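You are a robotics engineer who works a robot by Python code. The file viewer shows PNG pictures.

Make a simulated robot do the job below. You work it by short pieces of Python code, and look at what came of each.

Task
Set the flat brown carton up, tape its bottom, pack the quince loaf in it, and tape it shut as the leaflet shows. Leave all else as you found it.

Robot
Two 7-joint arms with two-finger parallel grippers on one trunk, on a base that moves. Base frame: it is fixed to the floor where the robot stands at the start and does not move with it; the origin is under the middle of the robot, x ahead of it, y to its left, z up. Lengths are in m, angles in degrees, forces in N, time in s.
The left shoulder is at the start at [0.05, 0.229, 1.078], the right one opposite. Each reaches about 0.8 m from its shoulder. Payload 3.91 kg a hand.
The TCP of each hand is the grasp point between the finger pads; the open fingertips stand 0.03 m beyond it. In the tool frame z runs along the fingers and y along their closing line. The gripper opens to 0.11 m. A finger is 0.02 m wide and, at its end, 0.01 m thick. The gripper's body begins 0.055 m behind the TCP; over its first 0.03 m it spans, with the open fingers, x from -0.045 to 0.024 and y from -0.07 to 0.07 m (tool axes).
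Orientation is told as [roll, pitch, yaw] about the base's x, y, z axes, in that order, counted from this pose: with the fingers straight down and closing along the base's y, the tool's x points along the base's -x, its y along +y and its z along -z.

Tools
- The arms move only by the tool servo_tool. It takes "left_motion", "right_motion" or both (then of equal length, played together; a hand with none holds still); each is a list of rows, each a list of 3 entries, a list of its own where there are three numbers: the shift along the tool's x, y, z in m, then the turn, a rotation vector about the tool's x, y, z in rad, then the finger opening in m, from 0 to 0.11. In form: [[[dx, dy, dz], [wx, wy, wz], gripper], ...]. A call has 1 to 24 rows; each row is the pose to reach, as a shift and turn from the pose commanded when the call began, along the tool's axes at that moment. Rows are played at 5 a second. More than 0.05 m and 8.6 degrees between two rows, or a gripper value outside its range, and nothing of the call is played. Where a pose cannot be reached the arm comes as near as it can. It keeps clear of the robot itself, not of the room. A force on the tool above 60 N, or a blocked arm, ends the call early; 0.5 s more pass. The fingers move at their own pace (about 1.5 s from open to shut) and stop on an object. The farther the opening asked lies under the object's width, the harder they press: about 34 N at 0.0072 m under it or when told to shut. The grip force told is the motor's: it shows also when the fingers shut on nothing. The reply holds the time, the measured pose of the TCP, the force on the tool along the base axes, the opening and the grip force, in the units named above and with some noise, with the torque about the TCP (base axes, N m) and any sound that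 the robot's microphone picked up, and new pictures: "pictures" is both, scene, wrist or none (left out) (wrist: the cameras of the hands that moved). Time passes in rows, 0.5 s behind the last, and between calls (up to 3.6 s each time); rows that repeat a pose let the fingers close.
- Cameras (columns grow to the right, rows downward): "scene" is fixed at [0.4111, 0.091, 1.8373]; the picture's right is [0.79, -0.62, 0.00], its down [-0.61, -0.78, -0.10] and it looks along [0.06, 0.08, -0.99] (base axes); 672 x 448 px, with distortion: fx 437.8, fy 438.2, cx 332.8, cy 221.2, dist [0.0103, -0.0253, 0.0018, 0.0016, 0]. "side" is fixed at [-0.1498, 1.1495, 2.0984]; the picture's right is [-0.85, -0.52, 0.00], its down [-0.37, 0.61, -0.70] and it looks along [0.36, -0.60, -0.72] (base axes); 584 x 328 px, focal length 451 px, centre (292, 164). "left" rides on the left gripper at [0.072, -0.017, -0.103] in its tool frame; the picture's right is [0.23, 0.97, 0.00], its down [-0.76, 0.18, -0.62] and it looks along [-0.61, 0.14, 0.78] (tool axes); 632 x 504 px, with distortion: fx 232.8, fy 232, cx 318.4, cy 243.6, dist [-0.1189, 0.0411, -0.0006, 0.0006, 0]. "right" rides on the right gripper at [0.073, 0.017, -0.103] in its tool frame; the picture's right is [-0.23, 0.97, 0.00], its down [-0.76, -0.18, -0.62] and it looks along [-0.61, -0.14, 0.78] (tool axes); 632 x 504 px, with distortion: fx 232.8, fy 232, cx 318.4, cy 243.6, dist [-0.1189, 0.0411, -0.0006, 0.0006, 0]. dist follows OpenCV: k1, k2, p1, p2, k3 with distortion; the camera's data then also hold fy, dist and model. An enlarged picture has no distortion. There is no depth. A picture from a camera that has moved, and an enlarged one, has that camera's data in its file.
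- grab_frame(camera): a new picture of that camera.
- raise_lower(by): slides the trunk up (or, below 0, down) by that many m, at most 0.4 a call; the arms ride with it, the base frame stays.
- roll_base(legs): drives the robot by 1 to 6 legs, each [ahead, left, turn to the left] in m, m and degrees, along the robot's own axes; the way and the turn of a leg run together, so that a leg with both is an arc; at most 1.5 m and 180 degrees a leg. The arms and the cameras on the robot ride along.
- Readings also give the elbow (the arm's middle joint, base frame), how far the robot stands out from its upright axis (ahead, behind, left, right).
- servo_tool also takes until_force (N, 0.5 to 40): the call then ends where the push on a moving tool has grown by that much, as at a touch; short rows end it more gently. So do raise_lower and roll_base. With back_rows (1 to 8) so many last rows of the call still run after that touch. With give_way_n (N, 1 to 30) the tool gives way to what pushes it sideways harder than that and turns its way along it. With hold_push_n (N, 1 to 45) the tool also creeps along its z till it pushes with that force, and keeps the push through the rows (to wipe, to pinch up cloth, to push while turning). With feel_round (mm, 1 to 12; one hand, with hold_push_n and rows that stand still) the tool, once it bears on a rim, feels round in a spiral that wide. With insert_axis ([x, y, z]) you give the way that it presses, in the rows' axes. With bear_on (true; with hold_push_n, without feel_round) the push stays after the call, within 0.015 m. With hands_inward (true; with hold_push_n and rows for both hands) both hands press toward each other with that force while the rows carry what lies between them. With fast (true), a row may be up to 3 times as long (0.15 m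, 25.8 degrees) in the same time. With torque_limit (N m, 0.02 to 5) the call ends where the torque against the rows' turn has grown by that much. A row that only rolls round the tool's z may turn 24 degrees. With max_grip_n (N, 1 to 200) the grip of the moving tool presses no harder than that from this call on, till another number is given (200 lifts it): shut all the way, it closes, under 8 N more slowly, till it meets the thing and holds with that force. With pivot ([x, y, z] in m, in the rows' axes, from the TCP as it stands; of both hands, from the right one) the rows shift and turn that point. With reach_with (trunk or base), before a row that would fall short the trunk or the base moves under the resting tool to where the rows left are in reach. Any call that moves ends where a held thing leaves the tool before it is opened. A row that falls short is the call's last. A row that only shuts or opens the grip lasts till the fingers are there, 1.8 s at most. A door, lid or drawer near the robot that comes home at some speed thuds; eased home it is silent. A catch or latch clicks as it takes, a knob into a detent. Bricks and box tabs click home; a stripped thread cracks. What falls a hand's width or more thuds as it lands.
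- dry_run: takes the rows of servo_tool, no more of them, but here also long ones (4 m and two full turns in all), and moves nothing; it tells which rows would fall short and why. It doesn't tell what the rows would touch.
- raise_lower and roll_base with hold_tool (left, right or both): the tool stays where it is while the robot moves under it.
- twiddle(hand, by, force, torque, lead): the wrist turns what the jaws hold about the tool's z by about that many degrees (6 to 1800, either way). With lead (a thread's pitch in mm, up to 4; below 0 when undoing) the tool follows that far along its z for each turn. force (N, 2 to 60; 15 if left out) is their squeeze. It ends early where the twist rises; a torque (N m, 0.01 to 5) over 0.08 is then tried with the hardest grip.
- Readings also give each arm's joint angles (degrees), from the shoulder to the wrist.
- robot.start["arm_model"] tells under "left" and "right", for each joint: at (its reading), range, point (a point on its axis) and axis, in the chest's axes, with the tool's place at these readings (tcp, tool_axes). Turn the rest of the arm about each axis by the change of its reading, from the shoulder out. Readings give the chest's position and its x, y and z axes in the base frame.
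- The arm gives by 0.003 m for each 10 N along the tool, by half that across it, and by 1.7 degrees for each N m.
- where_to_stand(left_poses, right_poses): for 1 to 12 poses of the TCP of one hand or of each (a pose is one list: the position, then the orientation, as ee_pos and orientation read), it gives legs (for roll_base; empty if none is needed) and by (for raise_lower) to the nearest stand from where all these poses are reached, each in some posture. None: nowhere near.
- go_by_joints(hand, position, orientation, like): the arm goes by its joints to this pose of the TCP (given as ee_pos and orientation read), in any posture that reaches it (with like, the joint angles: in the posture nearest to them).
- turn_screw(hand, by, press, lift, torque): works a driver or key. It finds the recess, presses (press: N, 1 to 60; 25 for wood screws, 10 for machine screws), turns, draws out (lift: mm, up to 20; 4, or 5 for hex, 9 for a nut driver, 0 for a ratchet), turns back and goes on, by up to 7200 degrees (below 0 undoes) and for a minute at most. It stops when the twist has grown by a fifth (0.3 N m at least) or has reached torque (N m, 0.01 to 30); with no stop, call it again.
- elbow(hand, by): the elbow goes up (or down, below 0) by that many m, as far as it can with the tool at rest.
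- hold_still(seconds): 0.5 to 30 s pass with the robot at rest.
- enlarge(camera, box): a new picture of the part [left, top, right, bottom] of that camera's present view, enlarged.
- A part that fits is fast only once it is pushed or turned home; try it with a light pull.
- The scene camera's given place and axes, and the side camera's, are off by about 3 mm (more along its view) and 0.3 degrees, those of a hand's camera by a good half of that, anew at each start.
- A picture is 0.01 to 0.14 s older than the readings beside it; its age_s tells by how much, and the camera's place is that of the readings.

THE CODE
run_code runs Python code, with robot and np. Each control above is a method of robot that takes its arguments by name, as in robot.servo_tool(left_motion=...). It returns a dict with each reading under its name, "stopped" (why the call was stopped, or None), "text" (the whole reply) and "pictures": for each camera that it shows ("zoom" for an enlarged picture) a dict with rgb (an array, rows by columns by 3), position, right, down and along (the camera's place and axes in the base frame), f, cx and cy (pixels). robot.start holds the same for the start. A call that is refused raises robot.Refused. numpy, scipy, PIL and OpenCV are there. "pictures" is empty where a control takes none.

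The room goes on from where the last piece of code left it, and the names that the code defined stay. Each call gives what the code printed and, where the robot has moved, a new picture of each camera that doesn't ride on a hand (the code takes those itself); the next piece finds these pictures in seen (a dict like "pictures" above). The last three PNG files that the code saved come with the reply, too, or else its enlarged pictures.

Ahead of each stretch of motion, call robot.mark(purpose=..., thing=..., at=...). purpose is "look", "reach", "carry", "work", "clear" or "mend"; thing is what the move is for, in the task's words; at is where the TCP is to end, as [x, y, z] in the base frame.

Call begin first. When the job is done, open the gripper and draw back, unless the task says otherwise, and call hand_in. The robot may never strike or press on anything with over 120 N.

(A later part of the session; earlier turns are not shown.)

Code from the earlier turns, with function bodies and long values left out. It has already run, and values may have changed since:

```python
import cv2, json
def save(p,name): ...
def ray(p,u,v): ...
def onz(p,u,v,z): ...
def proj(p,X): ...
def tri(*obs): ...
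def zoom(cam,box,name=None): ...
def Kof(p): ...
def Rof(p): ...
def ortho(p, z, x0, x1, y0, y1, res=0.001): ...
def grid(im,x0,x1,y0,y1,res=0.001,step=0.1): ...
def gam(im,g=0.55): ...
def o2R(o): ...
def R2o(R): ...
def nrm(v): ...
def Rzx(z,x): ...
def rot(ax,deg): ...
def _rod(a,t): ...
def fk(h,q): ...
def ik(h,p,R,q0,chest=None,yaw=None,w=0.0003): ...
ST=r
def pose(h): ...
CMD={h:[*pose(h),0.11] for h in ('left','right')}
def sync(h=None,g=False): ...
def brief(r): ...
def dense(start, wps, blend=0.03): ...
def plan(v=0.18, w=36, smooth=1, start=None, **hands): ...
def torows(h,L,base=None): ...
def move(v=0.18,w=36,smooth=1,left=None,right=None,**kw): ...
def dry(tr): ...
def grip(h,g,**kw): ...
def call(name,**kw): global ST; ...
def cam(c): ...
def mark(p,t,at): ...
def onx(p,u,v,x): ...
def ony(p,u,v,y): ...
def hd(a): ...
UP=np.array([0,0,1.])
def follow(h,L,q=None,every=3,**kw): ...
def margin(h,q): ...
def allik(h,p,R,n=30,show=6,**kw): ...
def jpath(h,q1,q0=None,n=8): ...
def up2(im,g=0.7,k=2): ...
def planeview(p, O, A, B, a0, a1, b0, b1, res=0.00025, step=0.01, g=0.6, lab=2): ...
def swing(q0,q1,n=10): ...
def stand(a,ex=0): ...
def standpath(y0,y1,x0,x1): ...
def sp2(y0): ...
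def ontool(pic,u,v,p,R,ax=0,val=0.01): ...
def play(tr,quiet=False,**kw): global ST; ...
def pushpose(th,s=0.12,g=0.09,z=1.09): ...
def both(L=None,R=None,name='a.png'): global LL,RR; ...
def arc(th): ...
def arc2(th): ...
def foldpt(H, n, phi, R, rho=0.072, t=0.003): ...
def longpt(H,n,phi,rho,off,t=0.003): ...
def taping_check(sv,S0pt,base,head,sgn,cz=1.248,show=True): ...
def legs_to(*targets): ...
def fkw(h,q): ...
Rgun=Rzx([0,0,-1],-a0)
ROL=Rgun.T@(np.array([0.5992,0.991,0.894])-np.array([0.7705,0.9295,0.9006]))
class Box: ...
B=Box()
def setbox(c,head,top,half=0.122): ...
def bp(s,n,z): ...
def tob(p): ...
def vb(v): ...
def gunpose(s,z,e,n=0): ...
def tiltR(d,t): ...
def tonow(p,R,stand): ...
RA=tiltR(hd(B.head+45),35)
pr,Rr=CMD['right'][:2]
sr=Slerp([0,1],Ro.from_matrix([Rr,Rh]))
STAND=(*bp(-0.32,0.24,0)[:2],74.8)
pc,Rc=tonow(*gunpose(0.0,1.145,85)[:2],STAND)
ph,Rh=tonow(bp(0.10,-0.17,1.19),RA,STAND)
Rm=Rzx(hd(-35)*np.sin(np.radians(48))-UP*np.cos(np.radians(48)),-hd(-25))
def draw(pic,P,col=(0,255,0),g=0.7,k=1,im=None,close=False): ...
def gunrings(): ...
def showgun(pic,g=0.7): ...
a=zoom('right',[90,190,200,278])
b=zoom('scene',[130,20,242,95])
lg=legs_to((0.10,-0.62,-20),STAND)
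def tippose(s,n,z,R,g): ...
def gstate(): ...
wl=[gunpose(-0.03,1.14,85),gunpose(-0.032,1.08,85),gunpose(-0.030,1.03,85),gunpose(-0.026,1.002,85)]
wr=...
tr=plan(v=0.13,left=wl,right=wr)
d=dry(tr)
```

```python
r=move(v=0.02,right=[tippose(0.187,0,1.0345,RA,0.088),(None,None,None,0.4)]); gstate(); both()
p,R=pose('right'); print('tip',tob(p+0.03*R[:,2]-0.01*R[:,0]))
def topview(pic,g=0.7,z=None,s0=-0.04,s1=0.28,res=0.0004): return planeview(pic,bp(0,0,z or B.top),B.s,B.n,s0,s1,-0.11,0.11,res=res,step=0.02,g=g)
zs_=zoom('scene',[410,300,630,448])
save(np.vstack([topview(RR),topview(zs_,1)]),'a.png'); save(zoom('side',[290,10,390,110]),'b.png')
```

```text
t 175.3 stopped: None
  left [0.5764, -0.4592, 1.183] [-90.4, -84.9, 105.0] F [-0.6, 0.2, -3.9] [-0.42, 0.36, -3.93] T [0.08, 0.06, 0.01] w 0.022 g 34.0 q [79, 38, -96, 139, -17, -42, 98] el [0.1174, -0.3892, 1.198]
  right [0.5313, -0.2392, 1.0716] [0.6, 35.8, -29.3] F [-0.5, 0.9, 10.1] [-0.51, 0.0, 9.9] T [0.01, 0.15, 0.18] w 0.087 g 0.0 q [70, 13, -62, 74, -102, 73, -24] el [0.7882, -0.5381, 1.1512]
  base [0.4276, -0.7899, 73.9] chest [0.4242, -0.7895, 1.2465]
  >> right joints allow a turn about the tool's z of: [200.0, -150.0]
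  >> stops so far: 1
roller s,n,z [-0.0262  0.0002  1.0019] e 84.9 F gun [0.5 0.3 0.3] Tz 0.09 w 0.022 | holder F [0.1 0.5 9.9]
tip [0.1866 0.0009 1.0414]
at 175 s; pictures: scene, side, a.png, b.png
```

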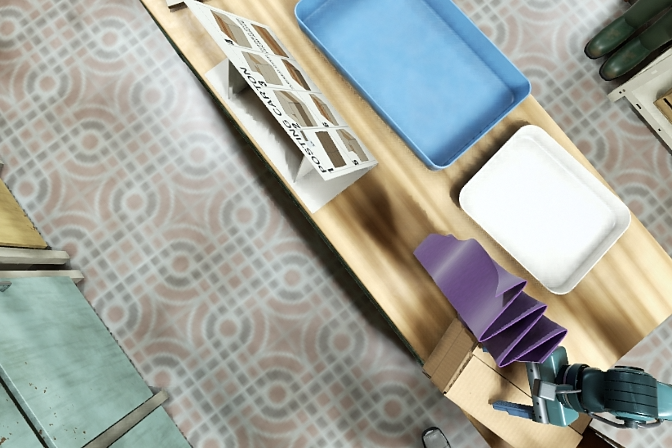

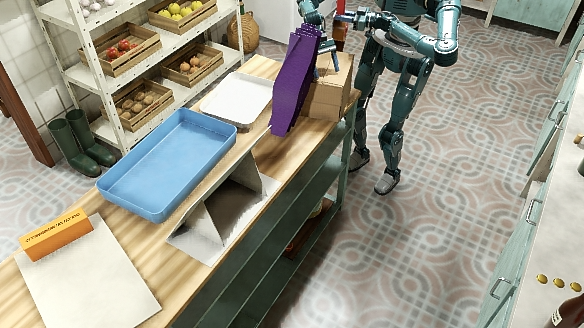

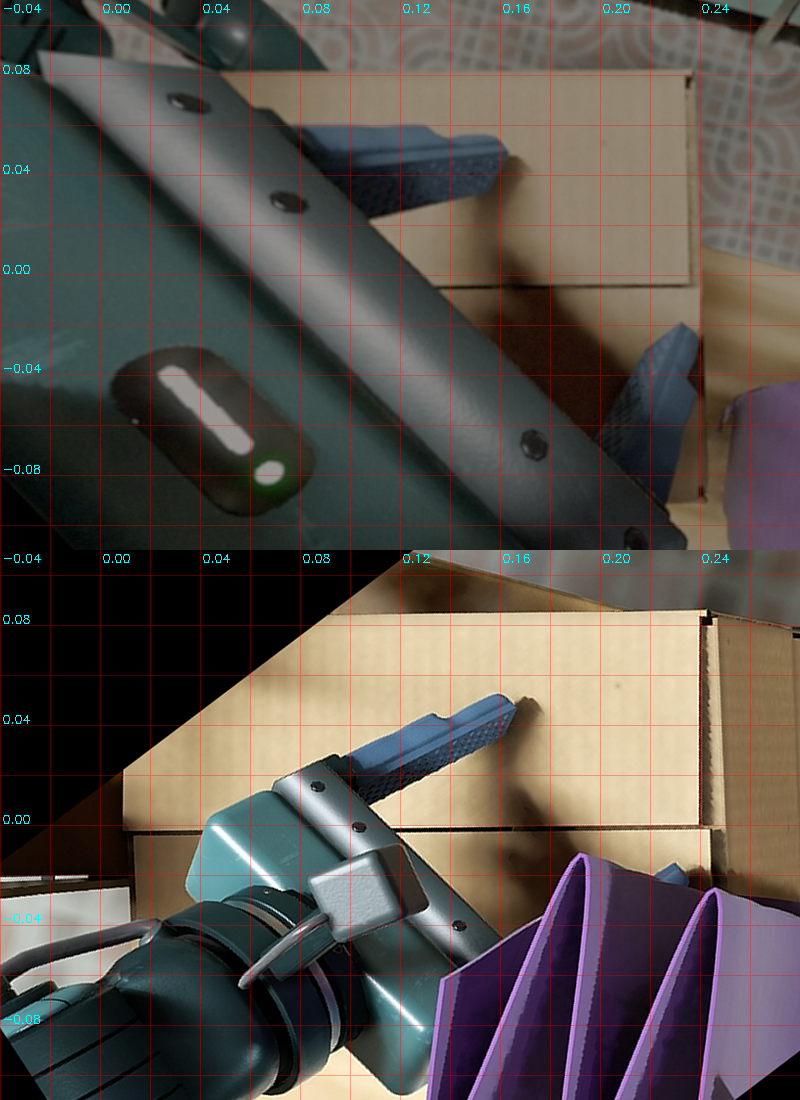

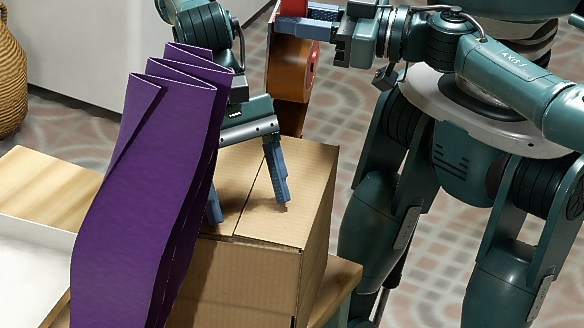

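```python
c=bp(0.1233,-0.005,0); setbox(c,105.2,1.044,0.1203)
mark('work','tape on the bottom seam',gunpose(0.2525,0.98,35)[0])
r=move(v=0.03,left=[gunpose(-0.019,1.002,85)],right=[(CMD['right'][0]-[0,0,0.003],None,None)],quiet=True); gstate()
r=move(v=0.006,smooth=0,left=[gunpose(-0.005,1.002,85)],until_force=3.5); gstate()
r=call('hold_still',seconds=0.6); gstate()
```

```text
roller s,n,z [-0.0195  0.0011  1.0025] e 85.2 F gun [-0.3 -0.3  0.7] Tz 0.12 w 0.022 | holder F [-0.   1.5 11.9]
ended in rows 0 12 of 12
t 178.5 stopped: stopped in row 9 (left hand): the force on the tool changed by as much as was asked; the commanded pose now lies on the row's line, as far along as the tool got
  left [0.5785, -0.4427, 1.1828] [-91.0, -84.0, 105.7] F [1.3, -2.0, -5.9]  T [-0.23, -0.02, 0.02] w 0.022 g 34.1 q [79, 39, -94, 136, -16, -38, 98] el [0.1133, -0.3903, 1.1971]
  right [0.5307, -0.2389, 1.0713] [0.2, 36.3, -29.6] F [-1.1, -0.7, 7.1]  T [-0.01, 0.11, -0.03] w 0.0872 g 0.5 q [70, 13, -62, 74, -102, 72, -24] el [0.7896, -0.5383, 1.1478]
  base [0.4276, -0.7899, 73.9] chest [0.4242, -0.7895, 1.2465]
  >> left joints allow a turn about the tool's z of: [330.0, -180.0]
  >> heard: rip
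  >> stops so far: 1
  >> stopped in row 9 (left hand): the force on the tool changed by as much as was asked; the commanded pose now lies on the row's line, as far along as the tool got
roller s,n,z [-0.0167 -0.0003  1.0015] e 84.0 F gun [-2.3 -0.7 -1.7] Tz -0.23 w 0.022 | holder F [-0.4  1.2  7.1]
t 179.1 stopped: None
  left [0.579, -0.4436, 1.1838] [-91.3, -84.2, 106.2] F [1.1, -1.1, -4.0] [0.57, -2.47, -4.5] T [-0.24, -0.05, 0.01] w 0.022 g 34.1 q [79, 39, -94, 136, -16, -39, 98] el [0.1133, -0.3903, 1.1971]
  right [0.5306, -0.2388, 1.0713] [0.3, 36.3, -29.6] F [-0.5, -0.2, 7.5] [-1.07, 0.09, 6.89] T [-0.02, 0.11, -0.01] w 0.0872 g 0.0 q [70, 13, -62, 74, -102, 72, -23] el [0.7896, -0.5383, 1.1478]
  base [0.4276, -0.7899, 73.9] chest [0.4243, -0.7894, 1.2465]
  >> stops so far: 1
roller s,n,z [-0.017  -0.0006  1.0025] e 84.2 F gun [-2.5  0.1 -0.3] Tz -0.24 w 0.022 | holder F [0.4 1.  6.9]
at 179 s; pictures: scene, side
```

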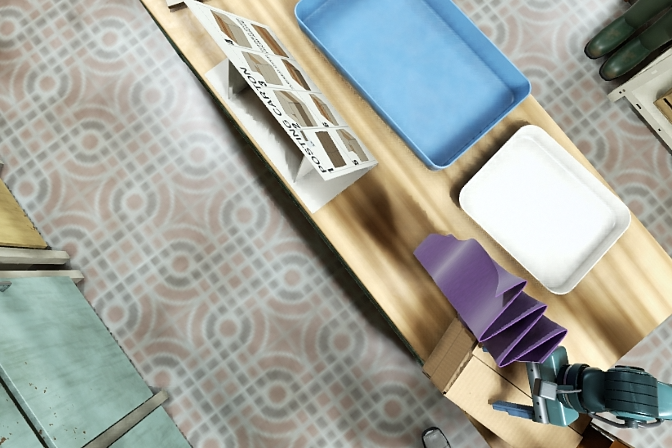

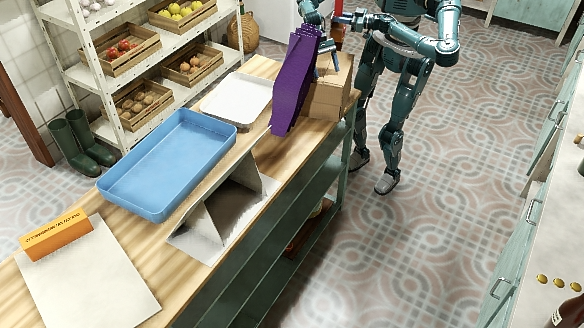

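```python
CMD['left']=list(gunpose(-0.0136,1.002,85))
pr=CMD['right'][0]-[0,0,0.007]
r=move(v=0.025,left=[(*gunpose(-0.013,1.002,85),0.3),gunpose(-0.0125,1.03,86),(None,None,None,0.4)],right=[(pr,None,None)]*3); gstate(); both()
save(zoom('side',[290,10,390,110]),'b.png')
```

```text
t 181.4 stopped: None
  left [0.5791, -0.4474, 1.2106] [-89.5, -85.1, 104.5] F [1.7, -2.7, -3.7] [0.96, -2.83, -4.56] T [-0.47, -0.12, 0.03] w 0.022 g 34.5 q [84, 39, -93, 138, -9, -40, 97] el [0.1149, -0.3857, 1.2214]
  right [0.5309, -0.2388, 1.0684] [0.2, 36.8, -29.7] F [-0.9, 0.3, 12.9] [-0.8, 0.37, 12.71] T [-0.13, 0.25, 0.06] w 0.087 g 0.1 q [69, 13, -62, 74, -102, 72, -24] el [0.7873, -0.5378, 1.1463]
  base [0.4276, -0.7899, 73.9] chest [0.4242, -0.7899, 1.2465]
  >> left joints allow a turn about the tool's z of: [340.0, -180.0]
  >> right joints allow a turn about the tool's z of: [200.0, -150.0]
  >> stops so far: 1
roller s,n,z [-0.0178  0.0009  1.0296] e 85.1 F gun [-3.  -0.2 -0.4] Tz -0.49 w 0.022 | holder F [ 0.6  0.7 12.7]
at 181 s; pictures: scene, side, a.png, b.png
```

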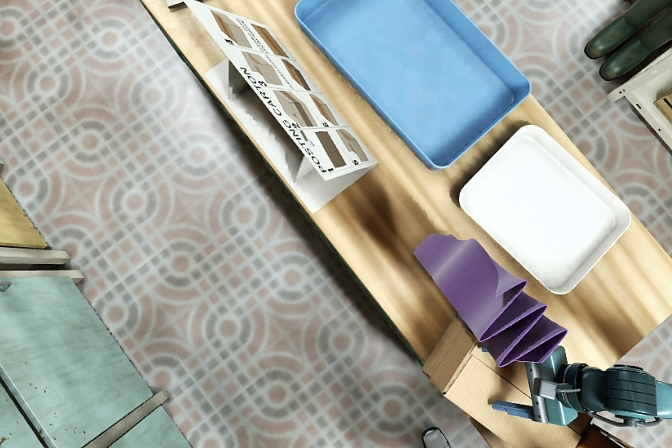

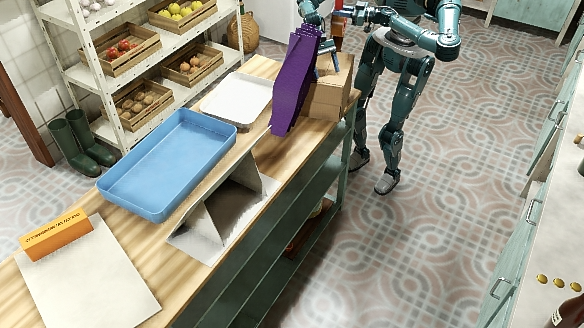

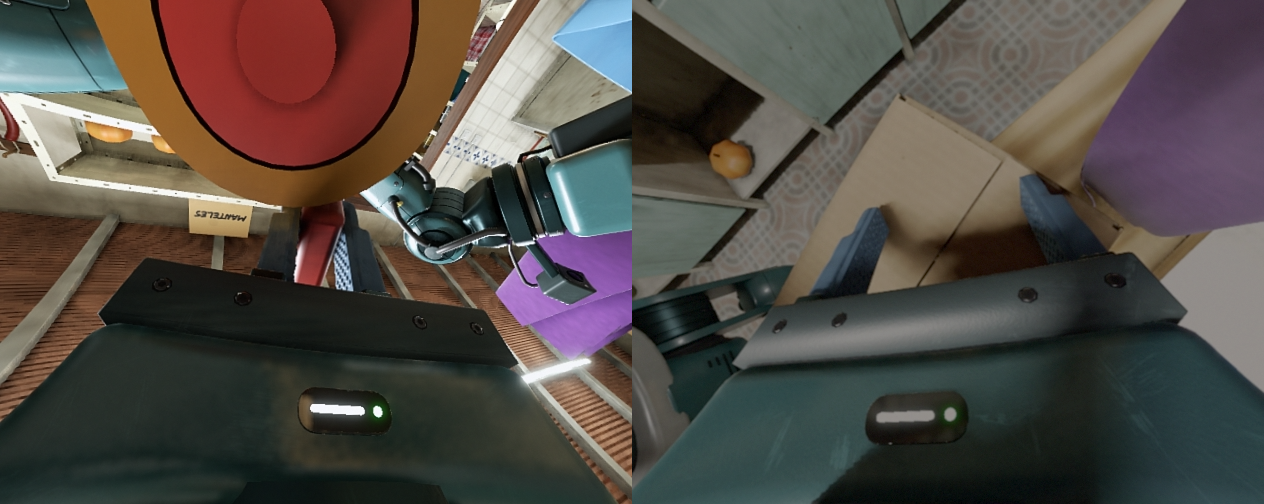

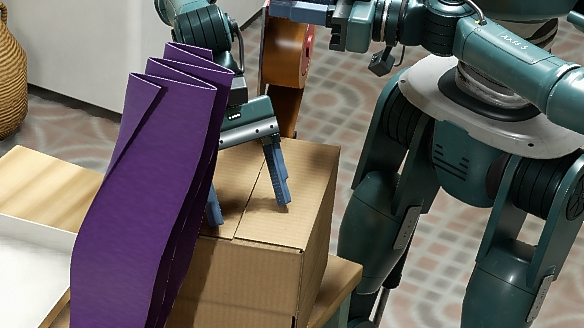

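```python
def corner(cs,cz,rad,a0_,a1_,e0,e1,k=4):
    return [gunpose(cs+rad*np.cos(np.radians(a)),cz+rad*np.sin(np.radians(a)),e) for a,e in zip(np.linspace(a0_,a1_,k),np.linspace(e0,e1,k))]
wl=corner(-0.0015,1.042,0.011,180,90,87,90)+[gunpose(0.05,1.053,90),(None,None,None,0.4)]
tr=plan(v=0.025,left=wl); d=dry(tr)
r=play(tr); gstate(); both()
save(zoom('side',[300,20,380,80]),'b.png'); save(zoom('scene',[540,373,652,448]),'c.png')
```

```text
18 rows; every row is in reach
t 185.1 stopped: None
  left [0.5662, -0.3955, 1.2328] [-121.1, -89.8, 136.2] F [0.2, 0.0, -2.1] [-0.09, -0.04, -2.42] T [0.12, 0.05, 0.01] w 0.022 g 34.2 q [89, 45, -93, 132, -6, -28, 95] el [0.0854, -0.3984, 1.2431]
  right [0.531, -0.2391, 1.0681] [0.0, 36.5, -29.7] F [-0.1, -1.0, 11.8] [-0.22, -0.94, 12.69] T [-0.14, 0.2, 0.1] w 0.087 g 0.1 q [69, 13, -62, 74, -102, 72, -24] el [0.7873, -0.5378, 1.1463]
  base [0.4276, -0.7899, 73.9] chest [0.4242, -0.7898, 1.2469]
  >> left joints allow a turn about the tool's z of: [340.0, -180.0]
  >> stops so far: 1
roller s,n,z [ 0.0505 -0.0007  1.054 ] e 89.8 F gun [-0.   0.1  1.8] Tz 0.13 w 0.022 | holder F [-0.8  0.5 12.7]
at 185 s; pictures: scene, side, a.png, b.png, c.png
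```

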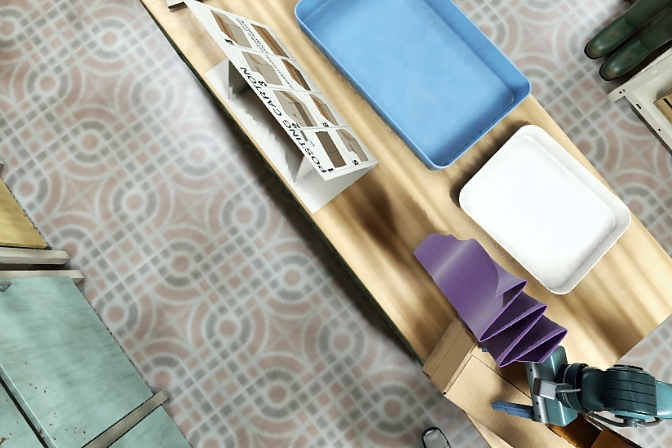

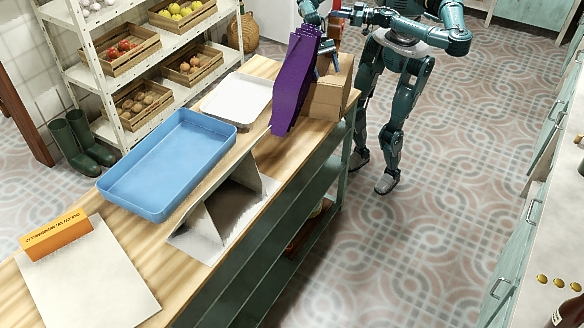

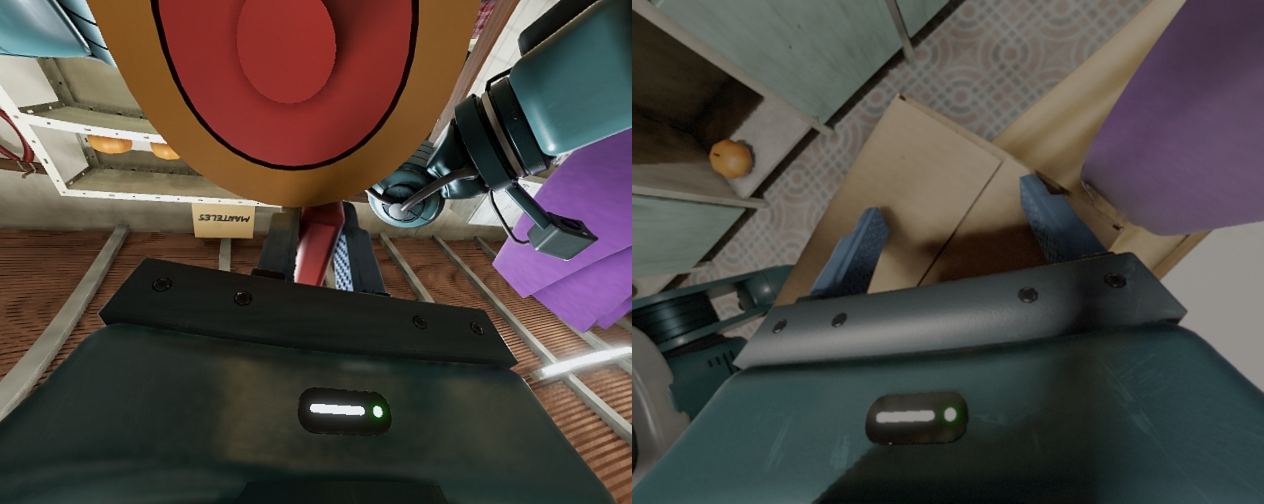

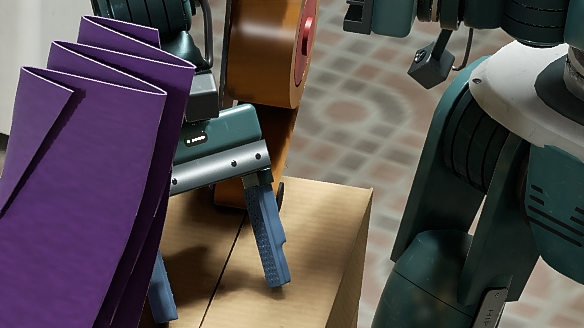

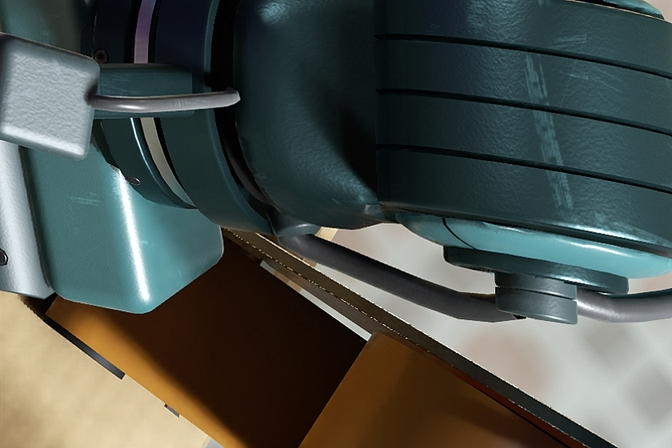

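```python
RB=tiltR(B.n,42)
CMD['right'][1]=CMD['right'][1]
wr=[tippose(0.187,-0.005,1.062,RA,0.085),tippose(0.17,-0.085,1.075,tiltR(hd(B.head+65),40),0.06),tippose(0.05,-0.075,1.066,RB,0.04),tippose(0.04,-0.072,1.05,RB,0.04)]
wl=[gunpose(0.05,1.0495,90)]*4
tr=plan(v=0.09,w=30,left=wl,right=wr); d=dry(tr)
if 'every row' in d['text']:
    mark('work','carton, steadying it',wr[-1][0])
    r=play(tr); gstate(); both(); save(up2(RR),'a.png'); save(zoom('side',[300,20,380,80]),'b.png')
```

```text
15 rows; every row is in reach
t 188.7 stopped: None
  left [0.5667, -0.3959, 1.2325] [116.8, -89.6, -101.8] F [-1.0, -1.2, 5.0]  T [0.23, 0.15, 0.0] w 0.022 g 33.6 q [89, 45, -93, 132, -7, -28, 94] el [0.0857, -0.3957, 1.2432]
  right [0.6486, -0.3507, 1.078] [-0.2, 41.6, 14.9] F [0.3, 0.0, 0.7]  T [-0.02, -0.01, 0.0] w 0.0394 g 0.1 q [65, 29, -53, 78, -76, 99, -74] el [0.8603, -0.5931, 1.1385]
  base [0.4276, -0.7899, 73.9] chest [0.4241, -0.7893, 1.2469]
  >> left joints allow a turn about the tool's z of: [330.0, -190.0]
  >> right joints allow a turn about the tool's z of: [250.0, -100.0]
  >> heard: snap, rip
  >> stops so far: 1
roller s,n,z [ 0.0516 -0.0014  1.054 ] e 90.4 F gun [-0.9  1.3  9.2] Tz 0.26 w 0.022 | holder F [-0.1 -0.3  0.7]
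at 189 s; pictures: scene, side, a.png, b.png
```

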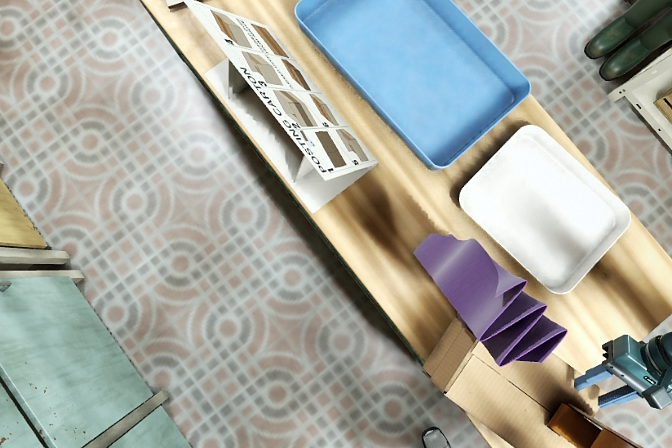

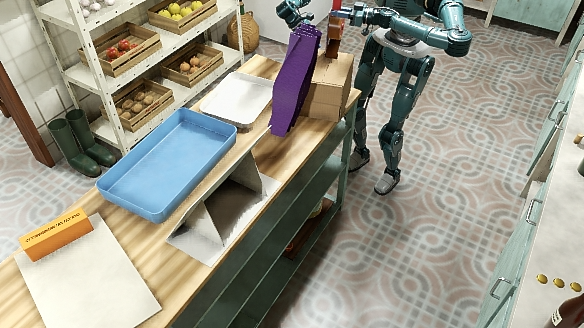

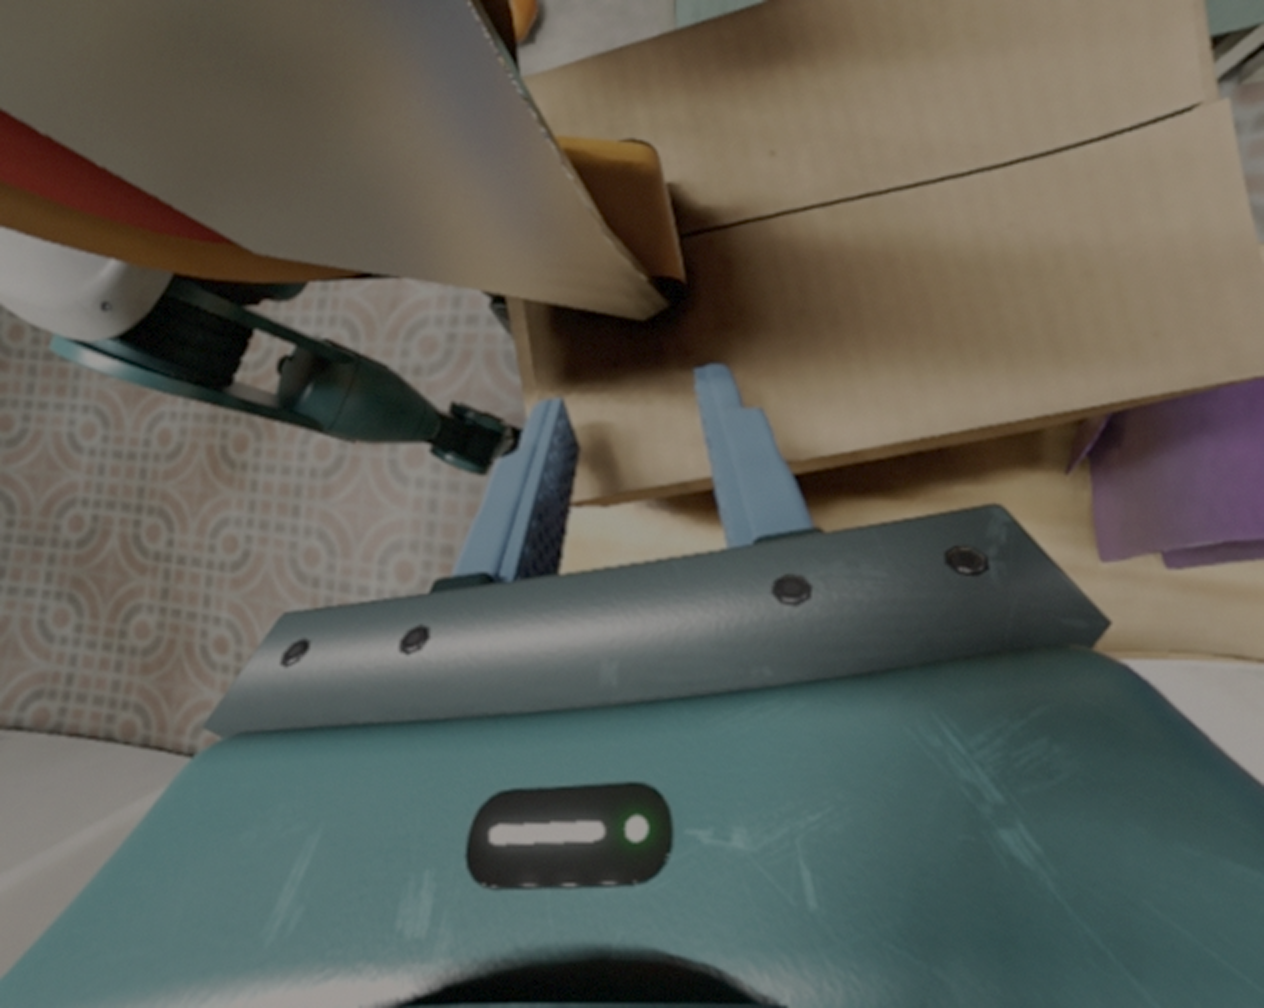

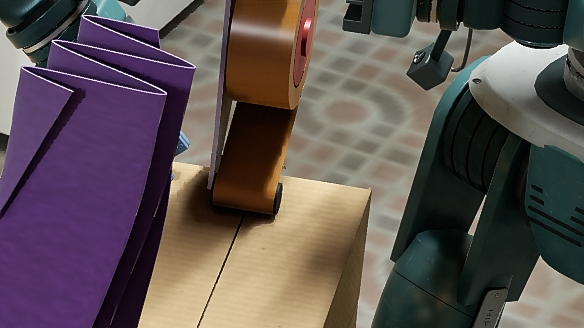

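```python
a=zoom('right',[220,90,360,202]); im=showgun(a,0.5)
im=draw(a,[bp(0.05,-0.024,1.044),bp(-0.003,-0.024,1.044),bp(-0.003,-0.024,1.0)],col=(255,0,0),im=im); save(cv2.resize(im,None,fx=2,fy=2),'a.png')
save(gam(zoom('scene',[540,373,652,448])['rgb'],0.6),'c.png')
print(r['text'])
```

```text
time: 188.7
left_ee_pos: [0.5667, -0.3959, 1.2325]
left_orientation: [116.8, -89.6, -101.8]
left_ft_force: [-1.0, -1.2, 5.0]
left_ft_torque: [0.23, 0.15, 0.0]
left_width: 0.022
left_grip_force: 33.6
left_joint angles: [89.1, 44.8, -92.6, 131.9, -6.9, -28.2, 94.2]
left_elbow: [0.0857, -0.3957, 1.2432]
right_ee_pos: [0.6486, -0.3507, 1.078]
right_orientation: [-0.2, 41.6, 14.9]
right_ft_force: [0.3, 0.0, 0.7]
right_ft_torque: [-0.02, -0.01, 0.0]
right_width: 0.0394
right_grip_force: 0.1
right_joint angles: [64.8, 28.9, -52.9, 77.9, -75.9, 98.6, -73.6]
right_elbow: [0.8603, -0.5931, 1.1385]
left joints allow a turn about the tool's z of: [330.0, -190.0]
right joints allow a turn about the tool's z of: [250.0, -100.0]
trunk travel left (down, up): [-0.467, 0.036]
robot x, y, heading: [0.4276, -0.7899, 73.9]
stands out: [0.604, 0.295, 0.493, 0.44]
chest position: [0.4241, -0.7893, 1.2469]
chest axes: [[0.2743, 0.9616, 0.0006], [-0.9616, 0.2743, 0.0], [-0.0002, -0.0005, 1.0]]
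heard: snap, rip
stops so far: 1
at 189 s; pictures: a.png, c.png
```

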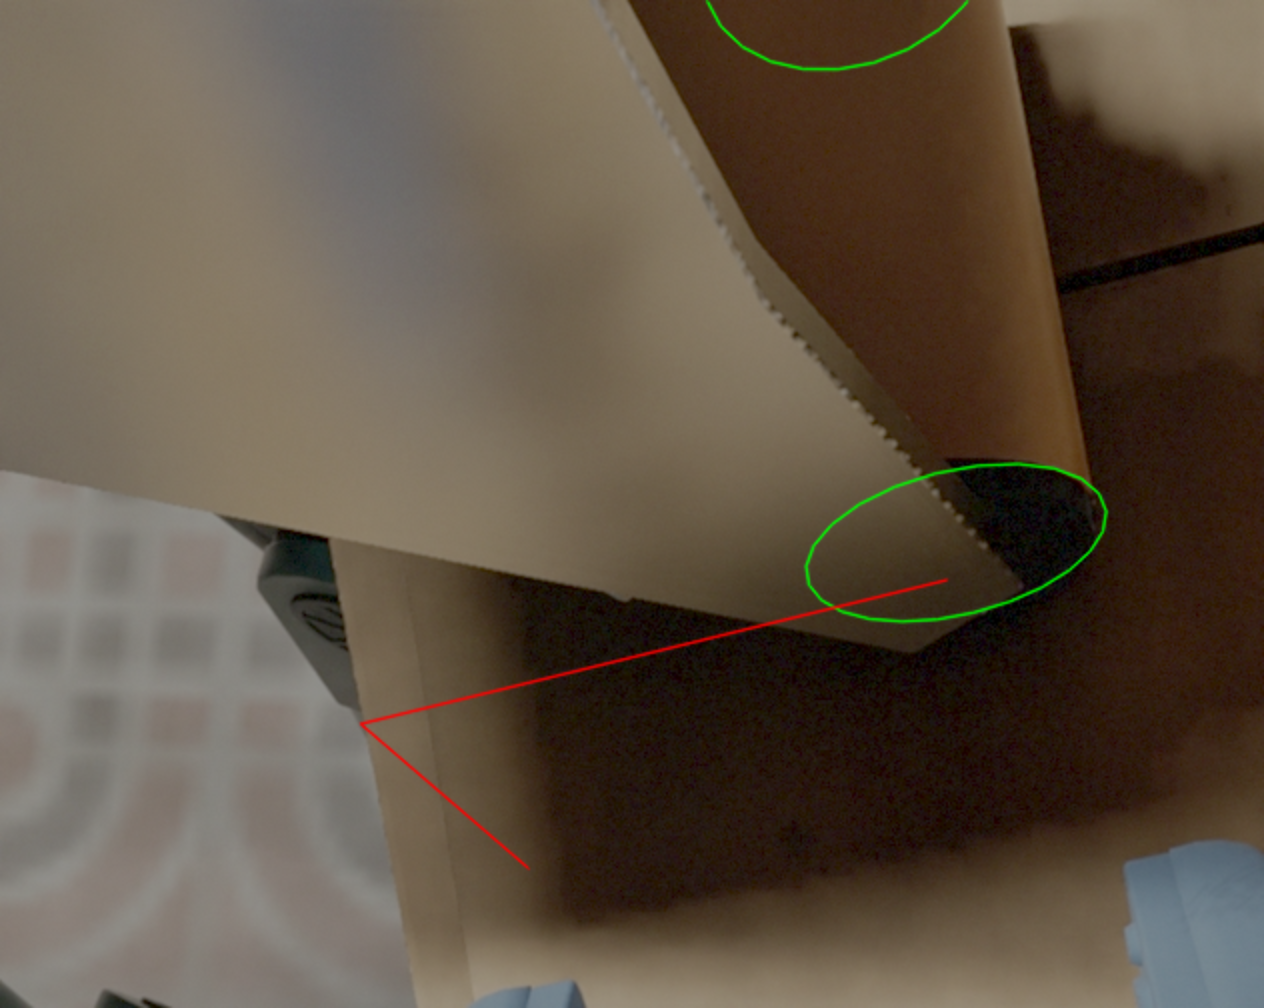

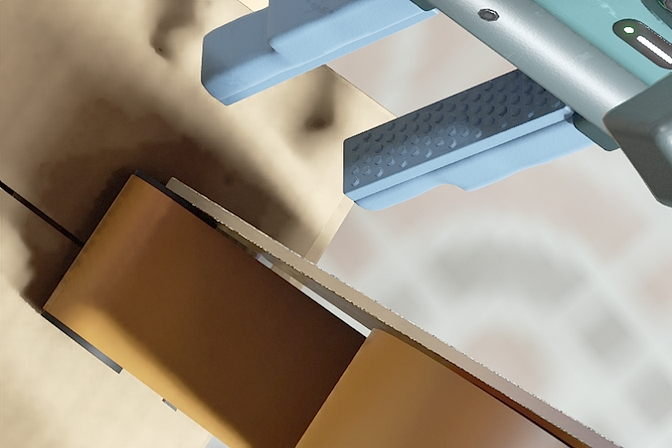

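```python
wr=[tippose(0.0,-0.085,1.056,RB,0.04),tippose(-0.09,-0.085,1.03,tiltR(B.n,48),0.06)]
mark('look','tape on the end wall',wr[-1][0])
tr=plan(v=0.12,right=wr); d=dry(tr)
if 'every row' in d['text']:
    r=play(tr); gstate(); both(); save(up2(RR),'a.png')
    uv=proj(RR,bp(0.01,0,1.03))[0]; a=zoom('right',[uv[0]-80,max(0,uv[1]-64),uv[0]+80,uv[1]+64]); save(up2(a,0.5),'b.png')
```

```text
7 rows; every row is in reach
t 191.2 stopped: None
  left [0.5667, -0.3959, 1.2324] [115.9, -89.4, -101.0] F [0.0, -0.3, 5.8]  T [0.22, 0.12, -0.02] w 0.022 g 34.3 q [89, 45, -93, 132, -7, -28, 94] el [0.0857, -0.3957, 1.2432]
  right [0.6965, -0.4697, 1.0567] [-0.5, 47.7, 14.6] F [0.7, 0.3, -0.2]  T [-0.02, -0.02, 0.04] w 0.0599 g 0.0 q [48, 51, -45, 102, -66, 94, -75] el [0.9293, -0.7159, 1.1196]
  base [0.4276, -0.7899, 73.9] chest [0.4241, -0.7893, 1.2469]
  >> right joints allow a turn about the tool's z of: [260.0, -100.0]
  >> stops so far: 1
roller s,n,z [ 0.0522 -0.0017  1.054 ] e 90.5 F gun [-0.3  0.1 10. ] Tz 0.24 w 0.022 | holder F [ 0.1 -0.8 -0.2]
at 191 s; pictures: scene, side, a.png, b.png
```

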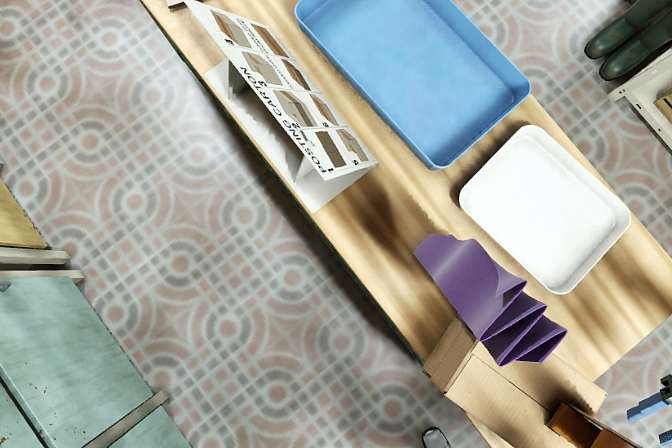

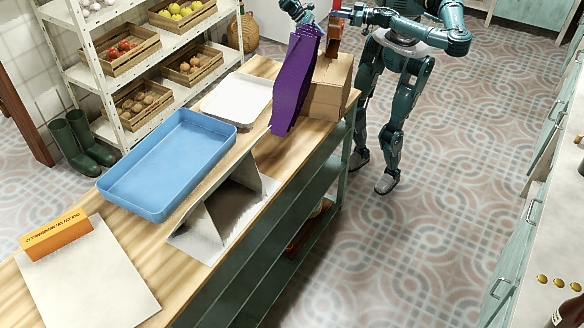

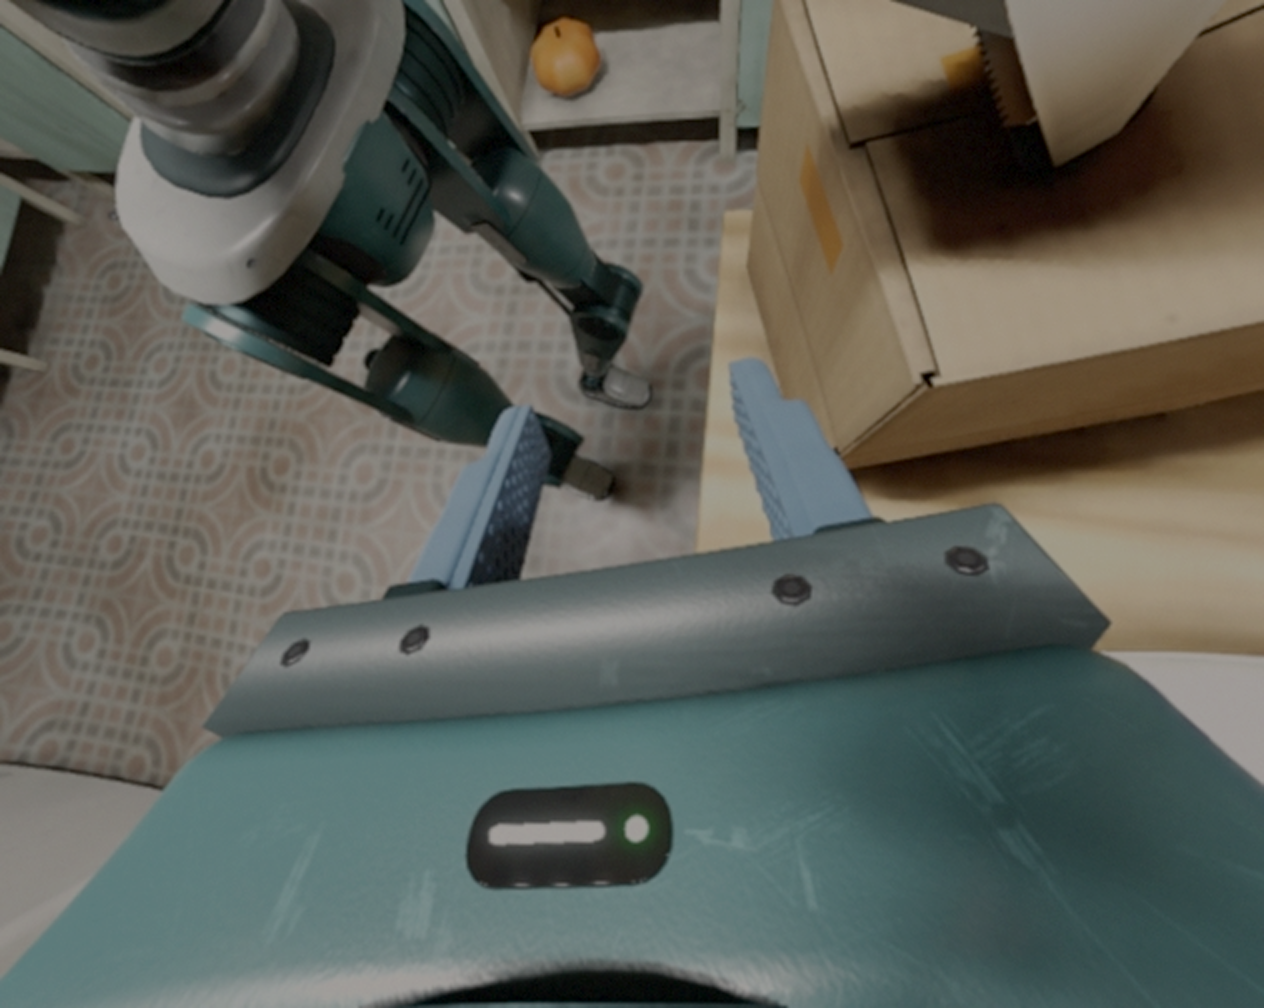

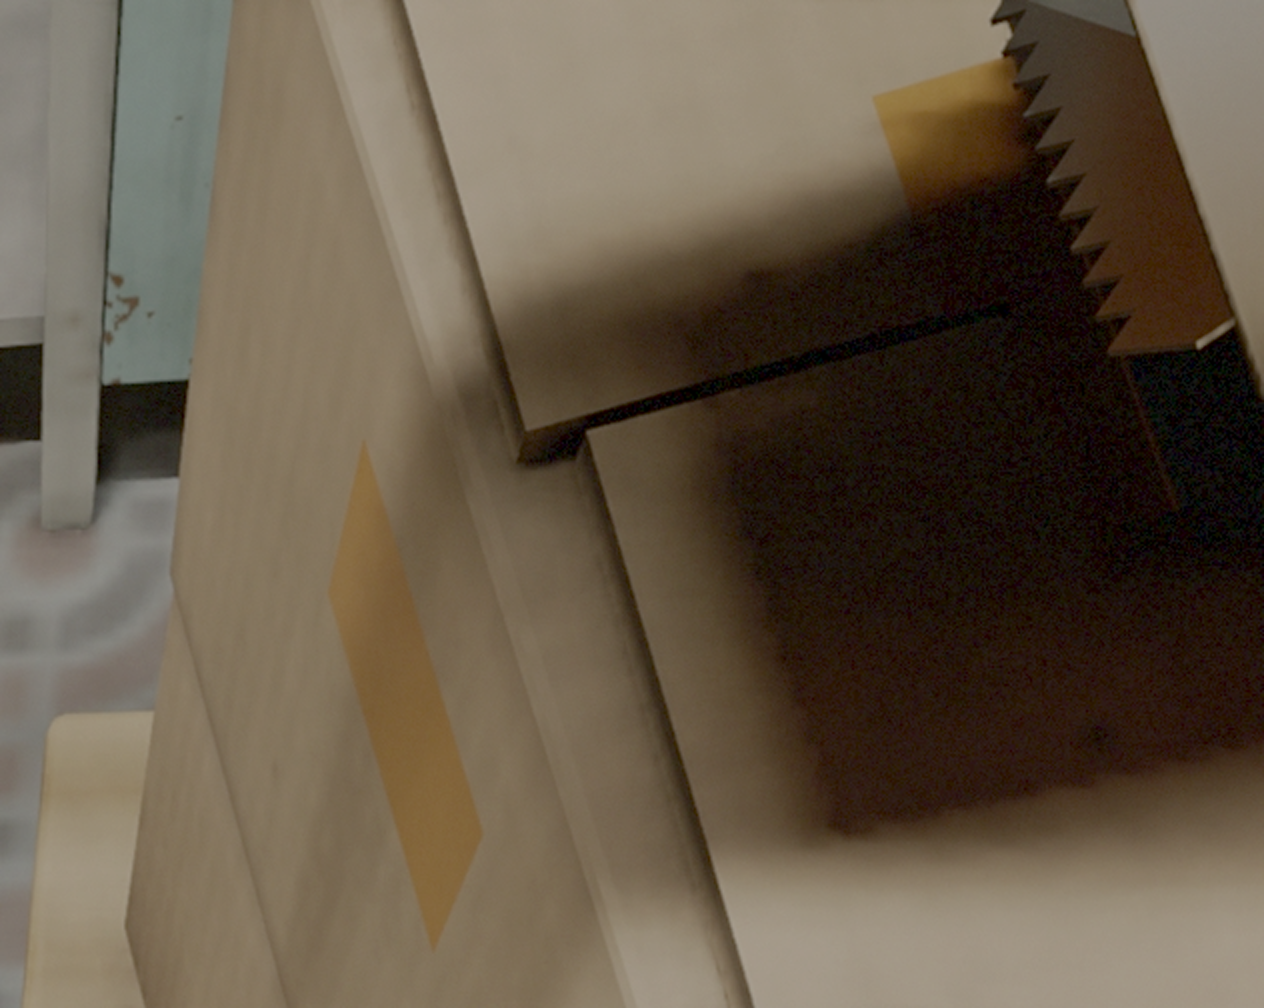

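```python
A=planeview(a,bp(-0.003,0,0),-B.n,UP,-0.06,0.06,0.95,1.06,res=0.0002,step=0.01,g=0.5)
C=planeview(a,bp(0,0,1.043),B.s,B.n,-0.03,0.09,-0.055,0.055,res=0.0002,step=0.01,g=0.4)
save(np.hstack([A[:550],C[:550]]),'a.png')
```

```text
at 191 s; pictures: a.png
```

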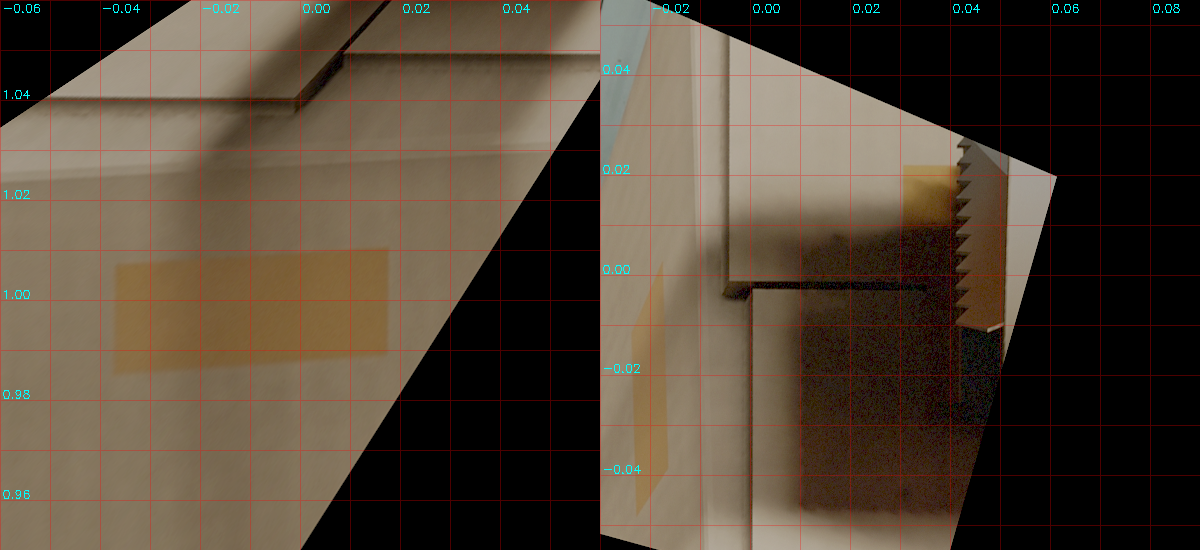

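```python
mark('work','tape on the bottom seam',gunpose(0.11,1.05,80)[0])
r=move(v=0.03,left=[gunpose(0.085,1.0495,82),(None,None,None,0.4)]); gstate(); both()
save(up2(RR),'a.png'); save(topview(zoom('right',[380,0,632,200]),0.5,1.042,res=0.0003),'b.png')
```

```text
t 194.1 stopped: None
  left [0.5504, -0.3379, 1.234] [-91.5, -82.3, 106.5] F [-0.6, -1.0, 4.2] [-0.41, -0.33, 4.47] T [0.03, 0.16, 0.0] w 0.022 g 33.8 q [87, 49, -89, 123, -3, -15, 98] el [0.0659, -0.4078, 1.2352]
  right [0.6965, -0.4697, 1.0563] [-0.7, 47.8, 14.5] F [-0.1, 0.2, 0.0] [-0.09, -0.03, 0.05] T [-0.02, 0.01, 0.02] w 0.0599 g 0.1 q [48, 51, -45, 102, -65, 94, -75] el [0.9295, -0.7118, 1.1202]
  base [0.4276, -0.7899, 73.9] chest [0.4241, -0.7892, 1.2469]
  >> left joints allow a turn about the tool's z of: [350.0, -190.0]
  >> heard: rip, rip
  >> stops so far: 1
roller s,n,z [ 0.0865 -0.0009  1.0523] e 82.3 F gun [-0.2  0.5  8.7] Tz 0.07 w 0.022 | holder F [-0.   0.1  0. ]
at 194 s; pictures: scene, side, a.png, b.png
```

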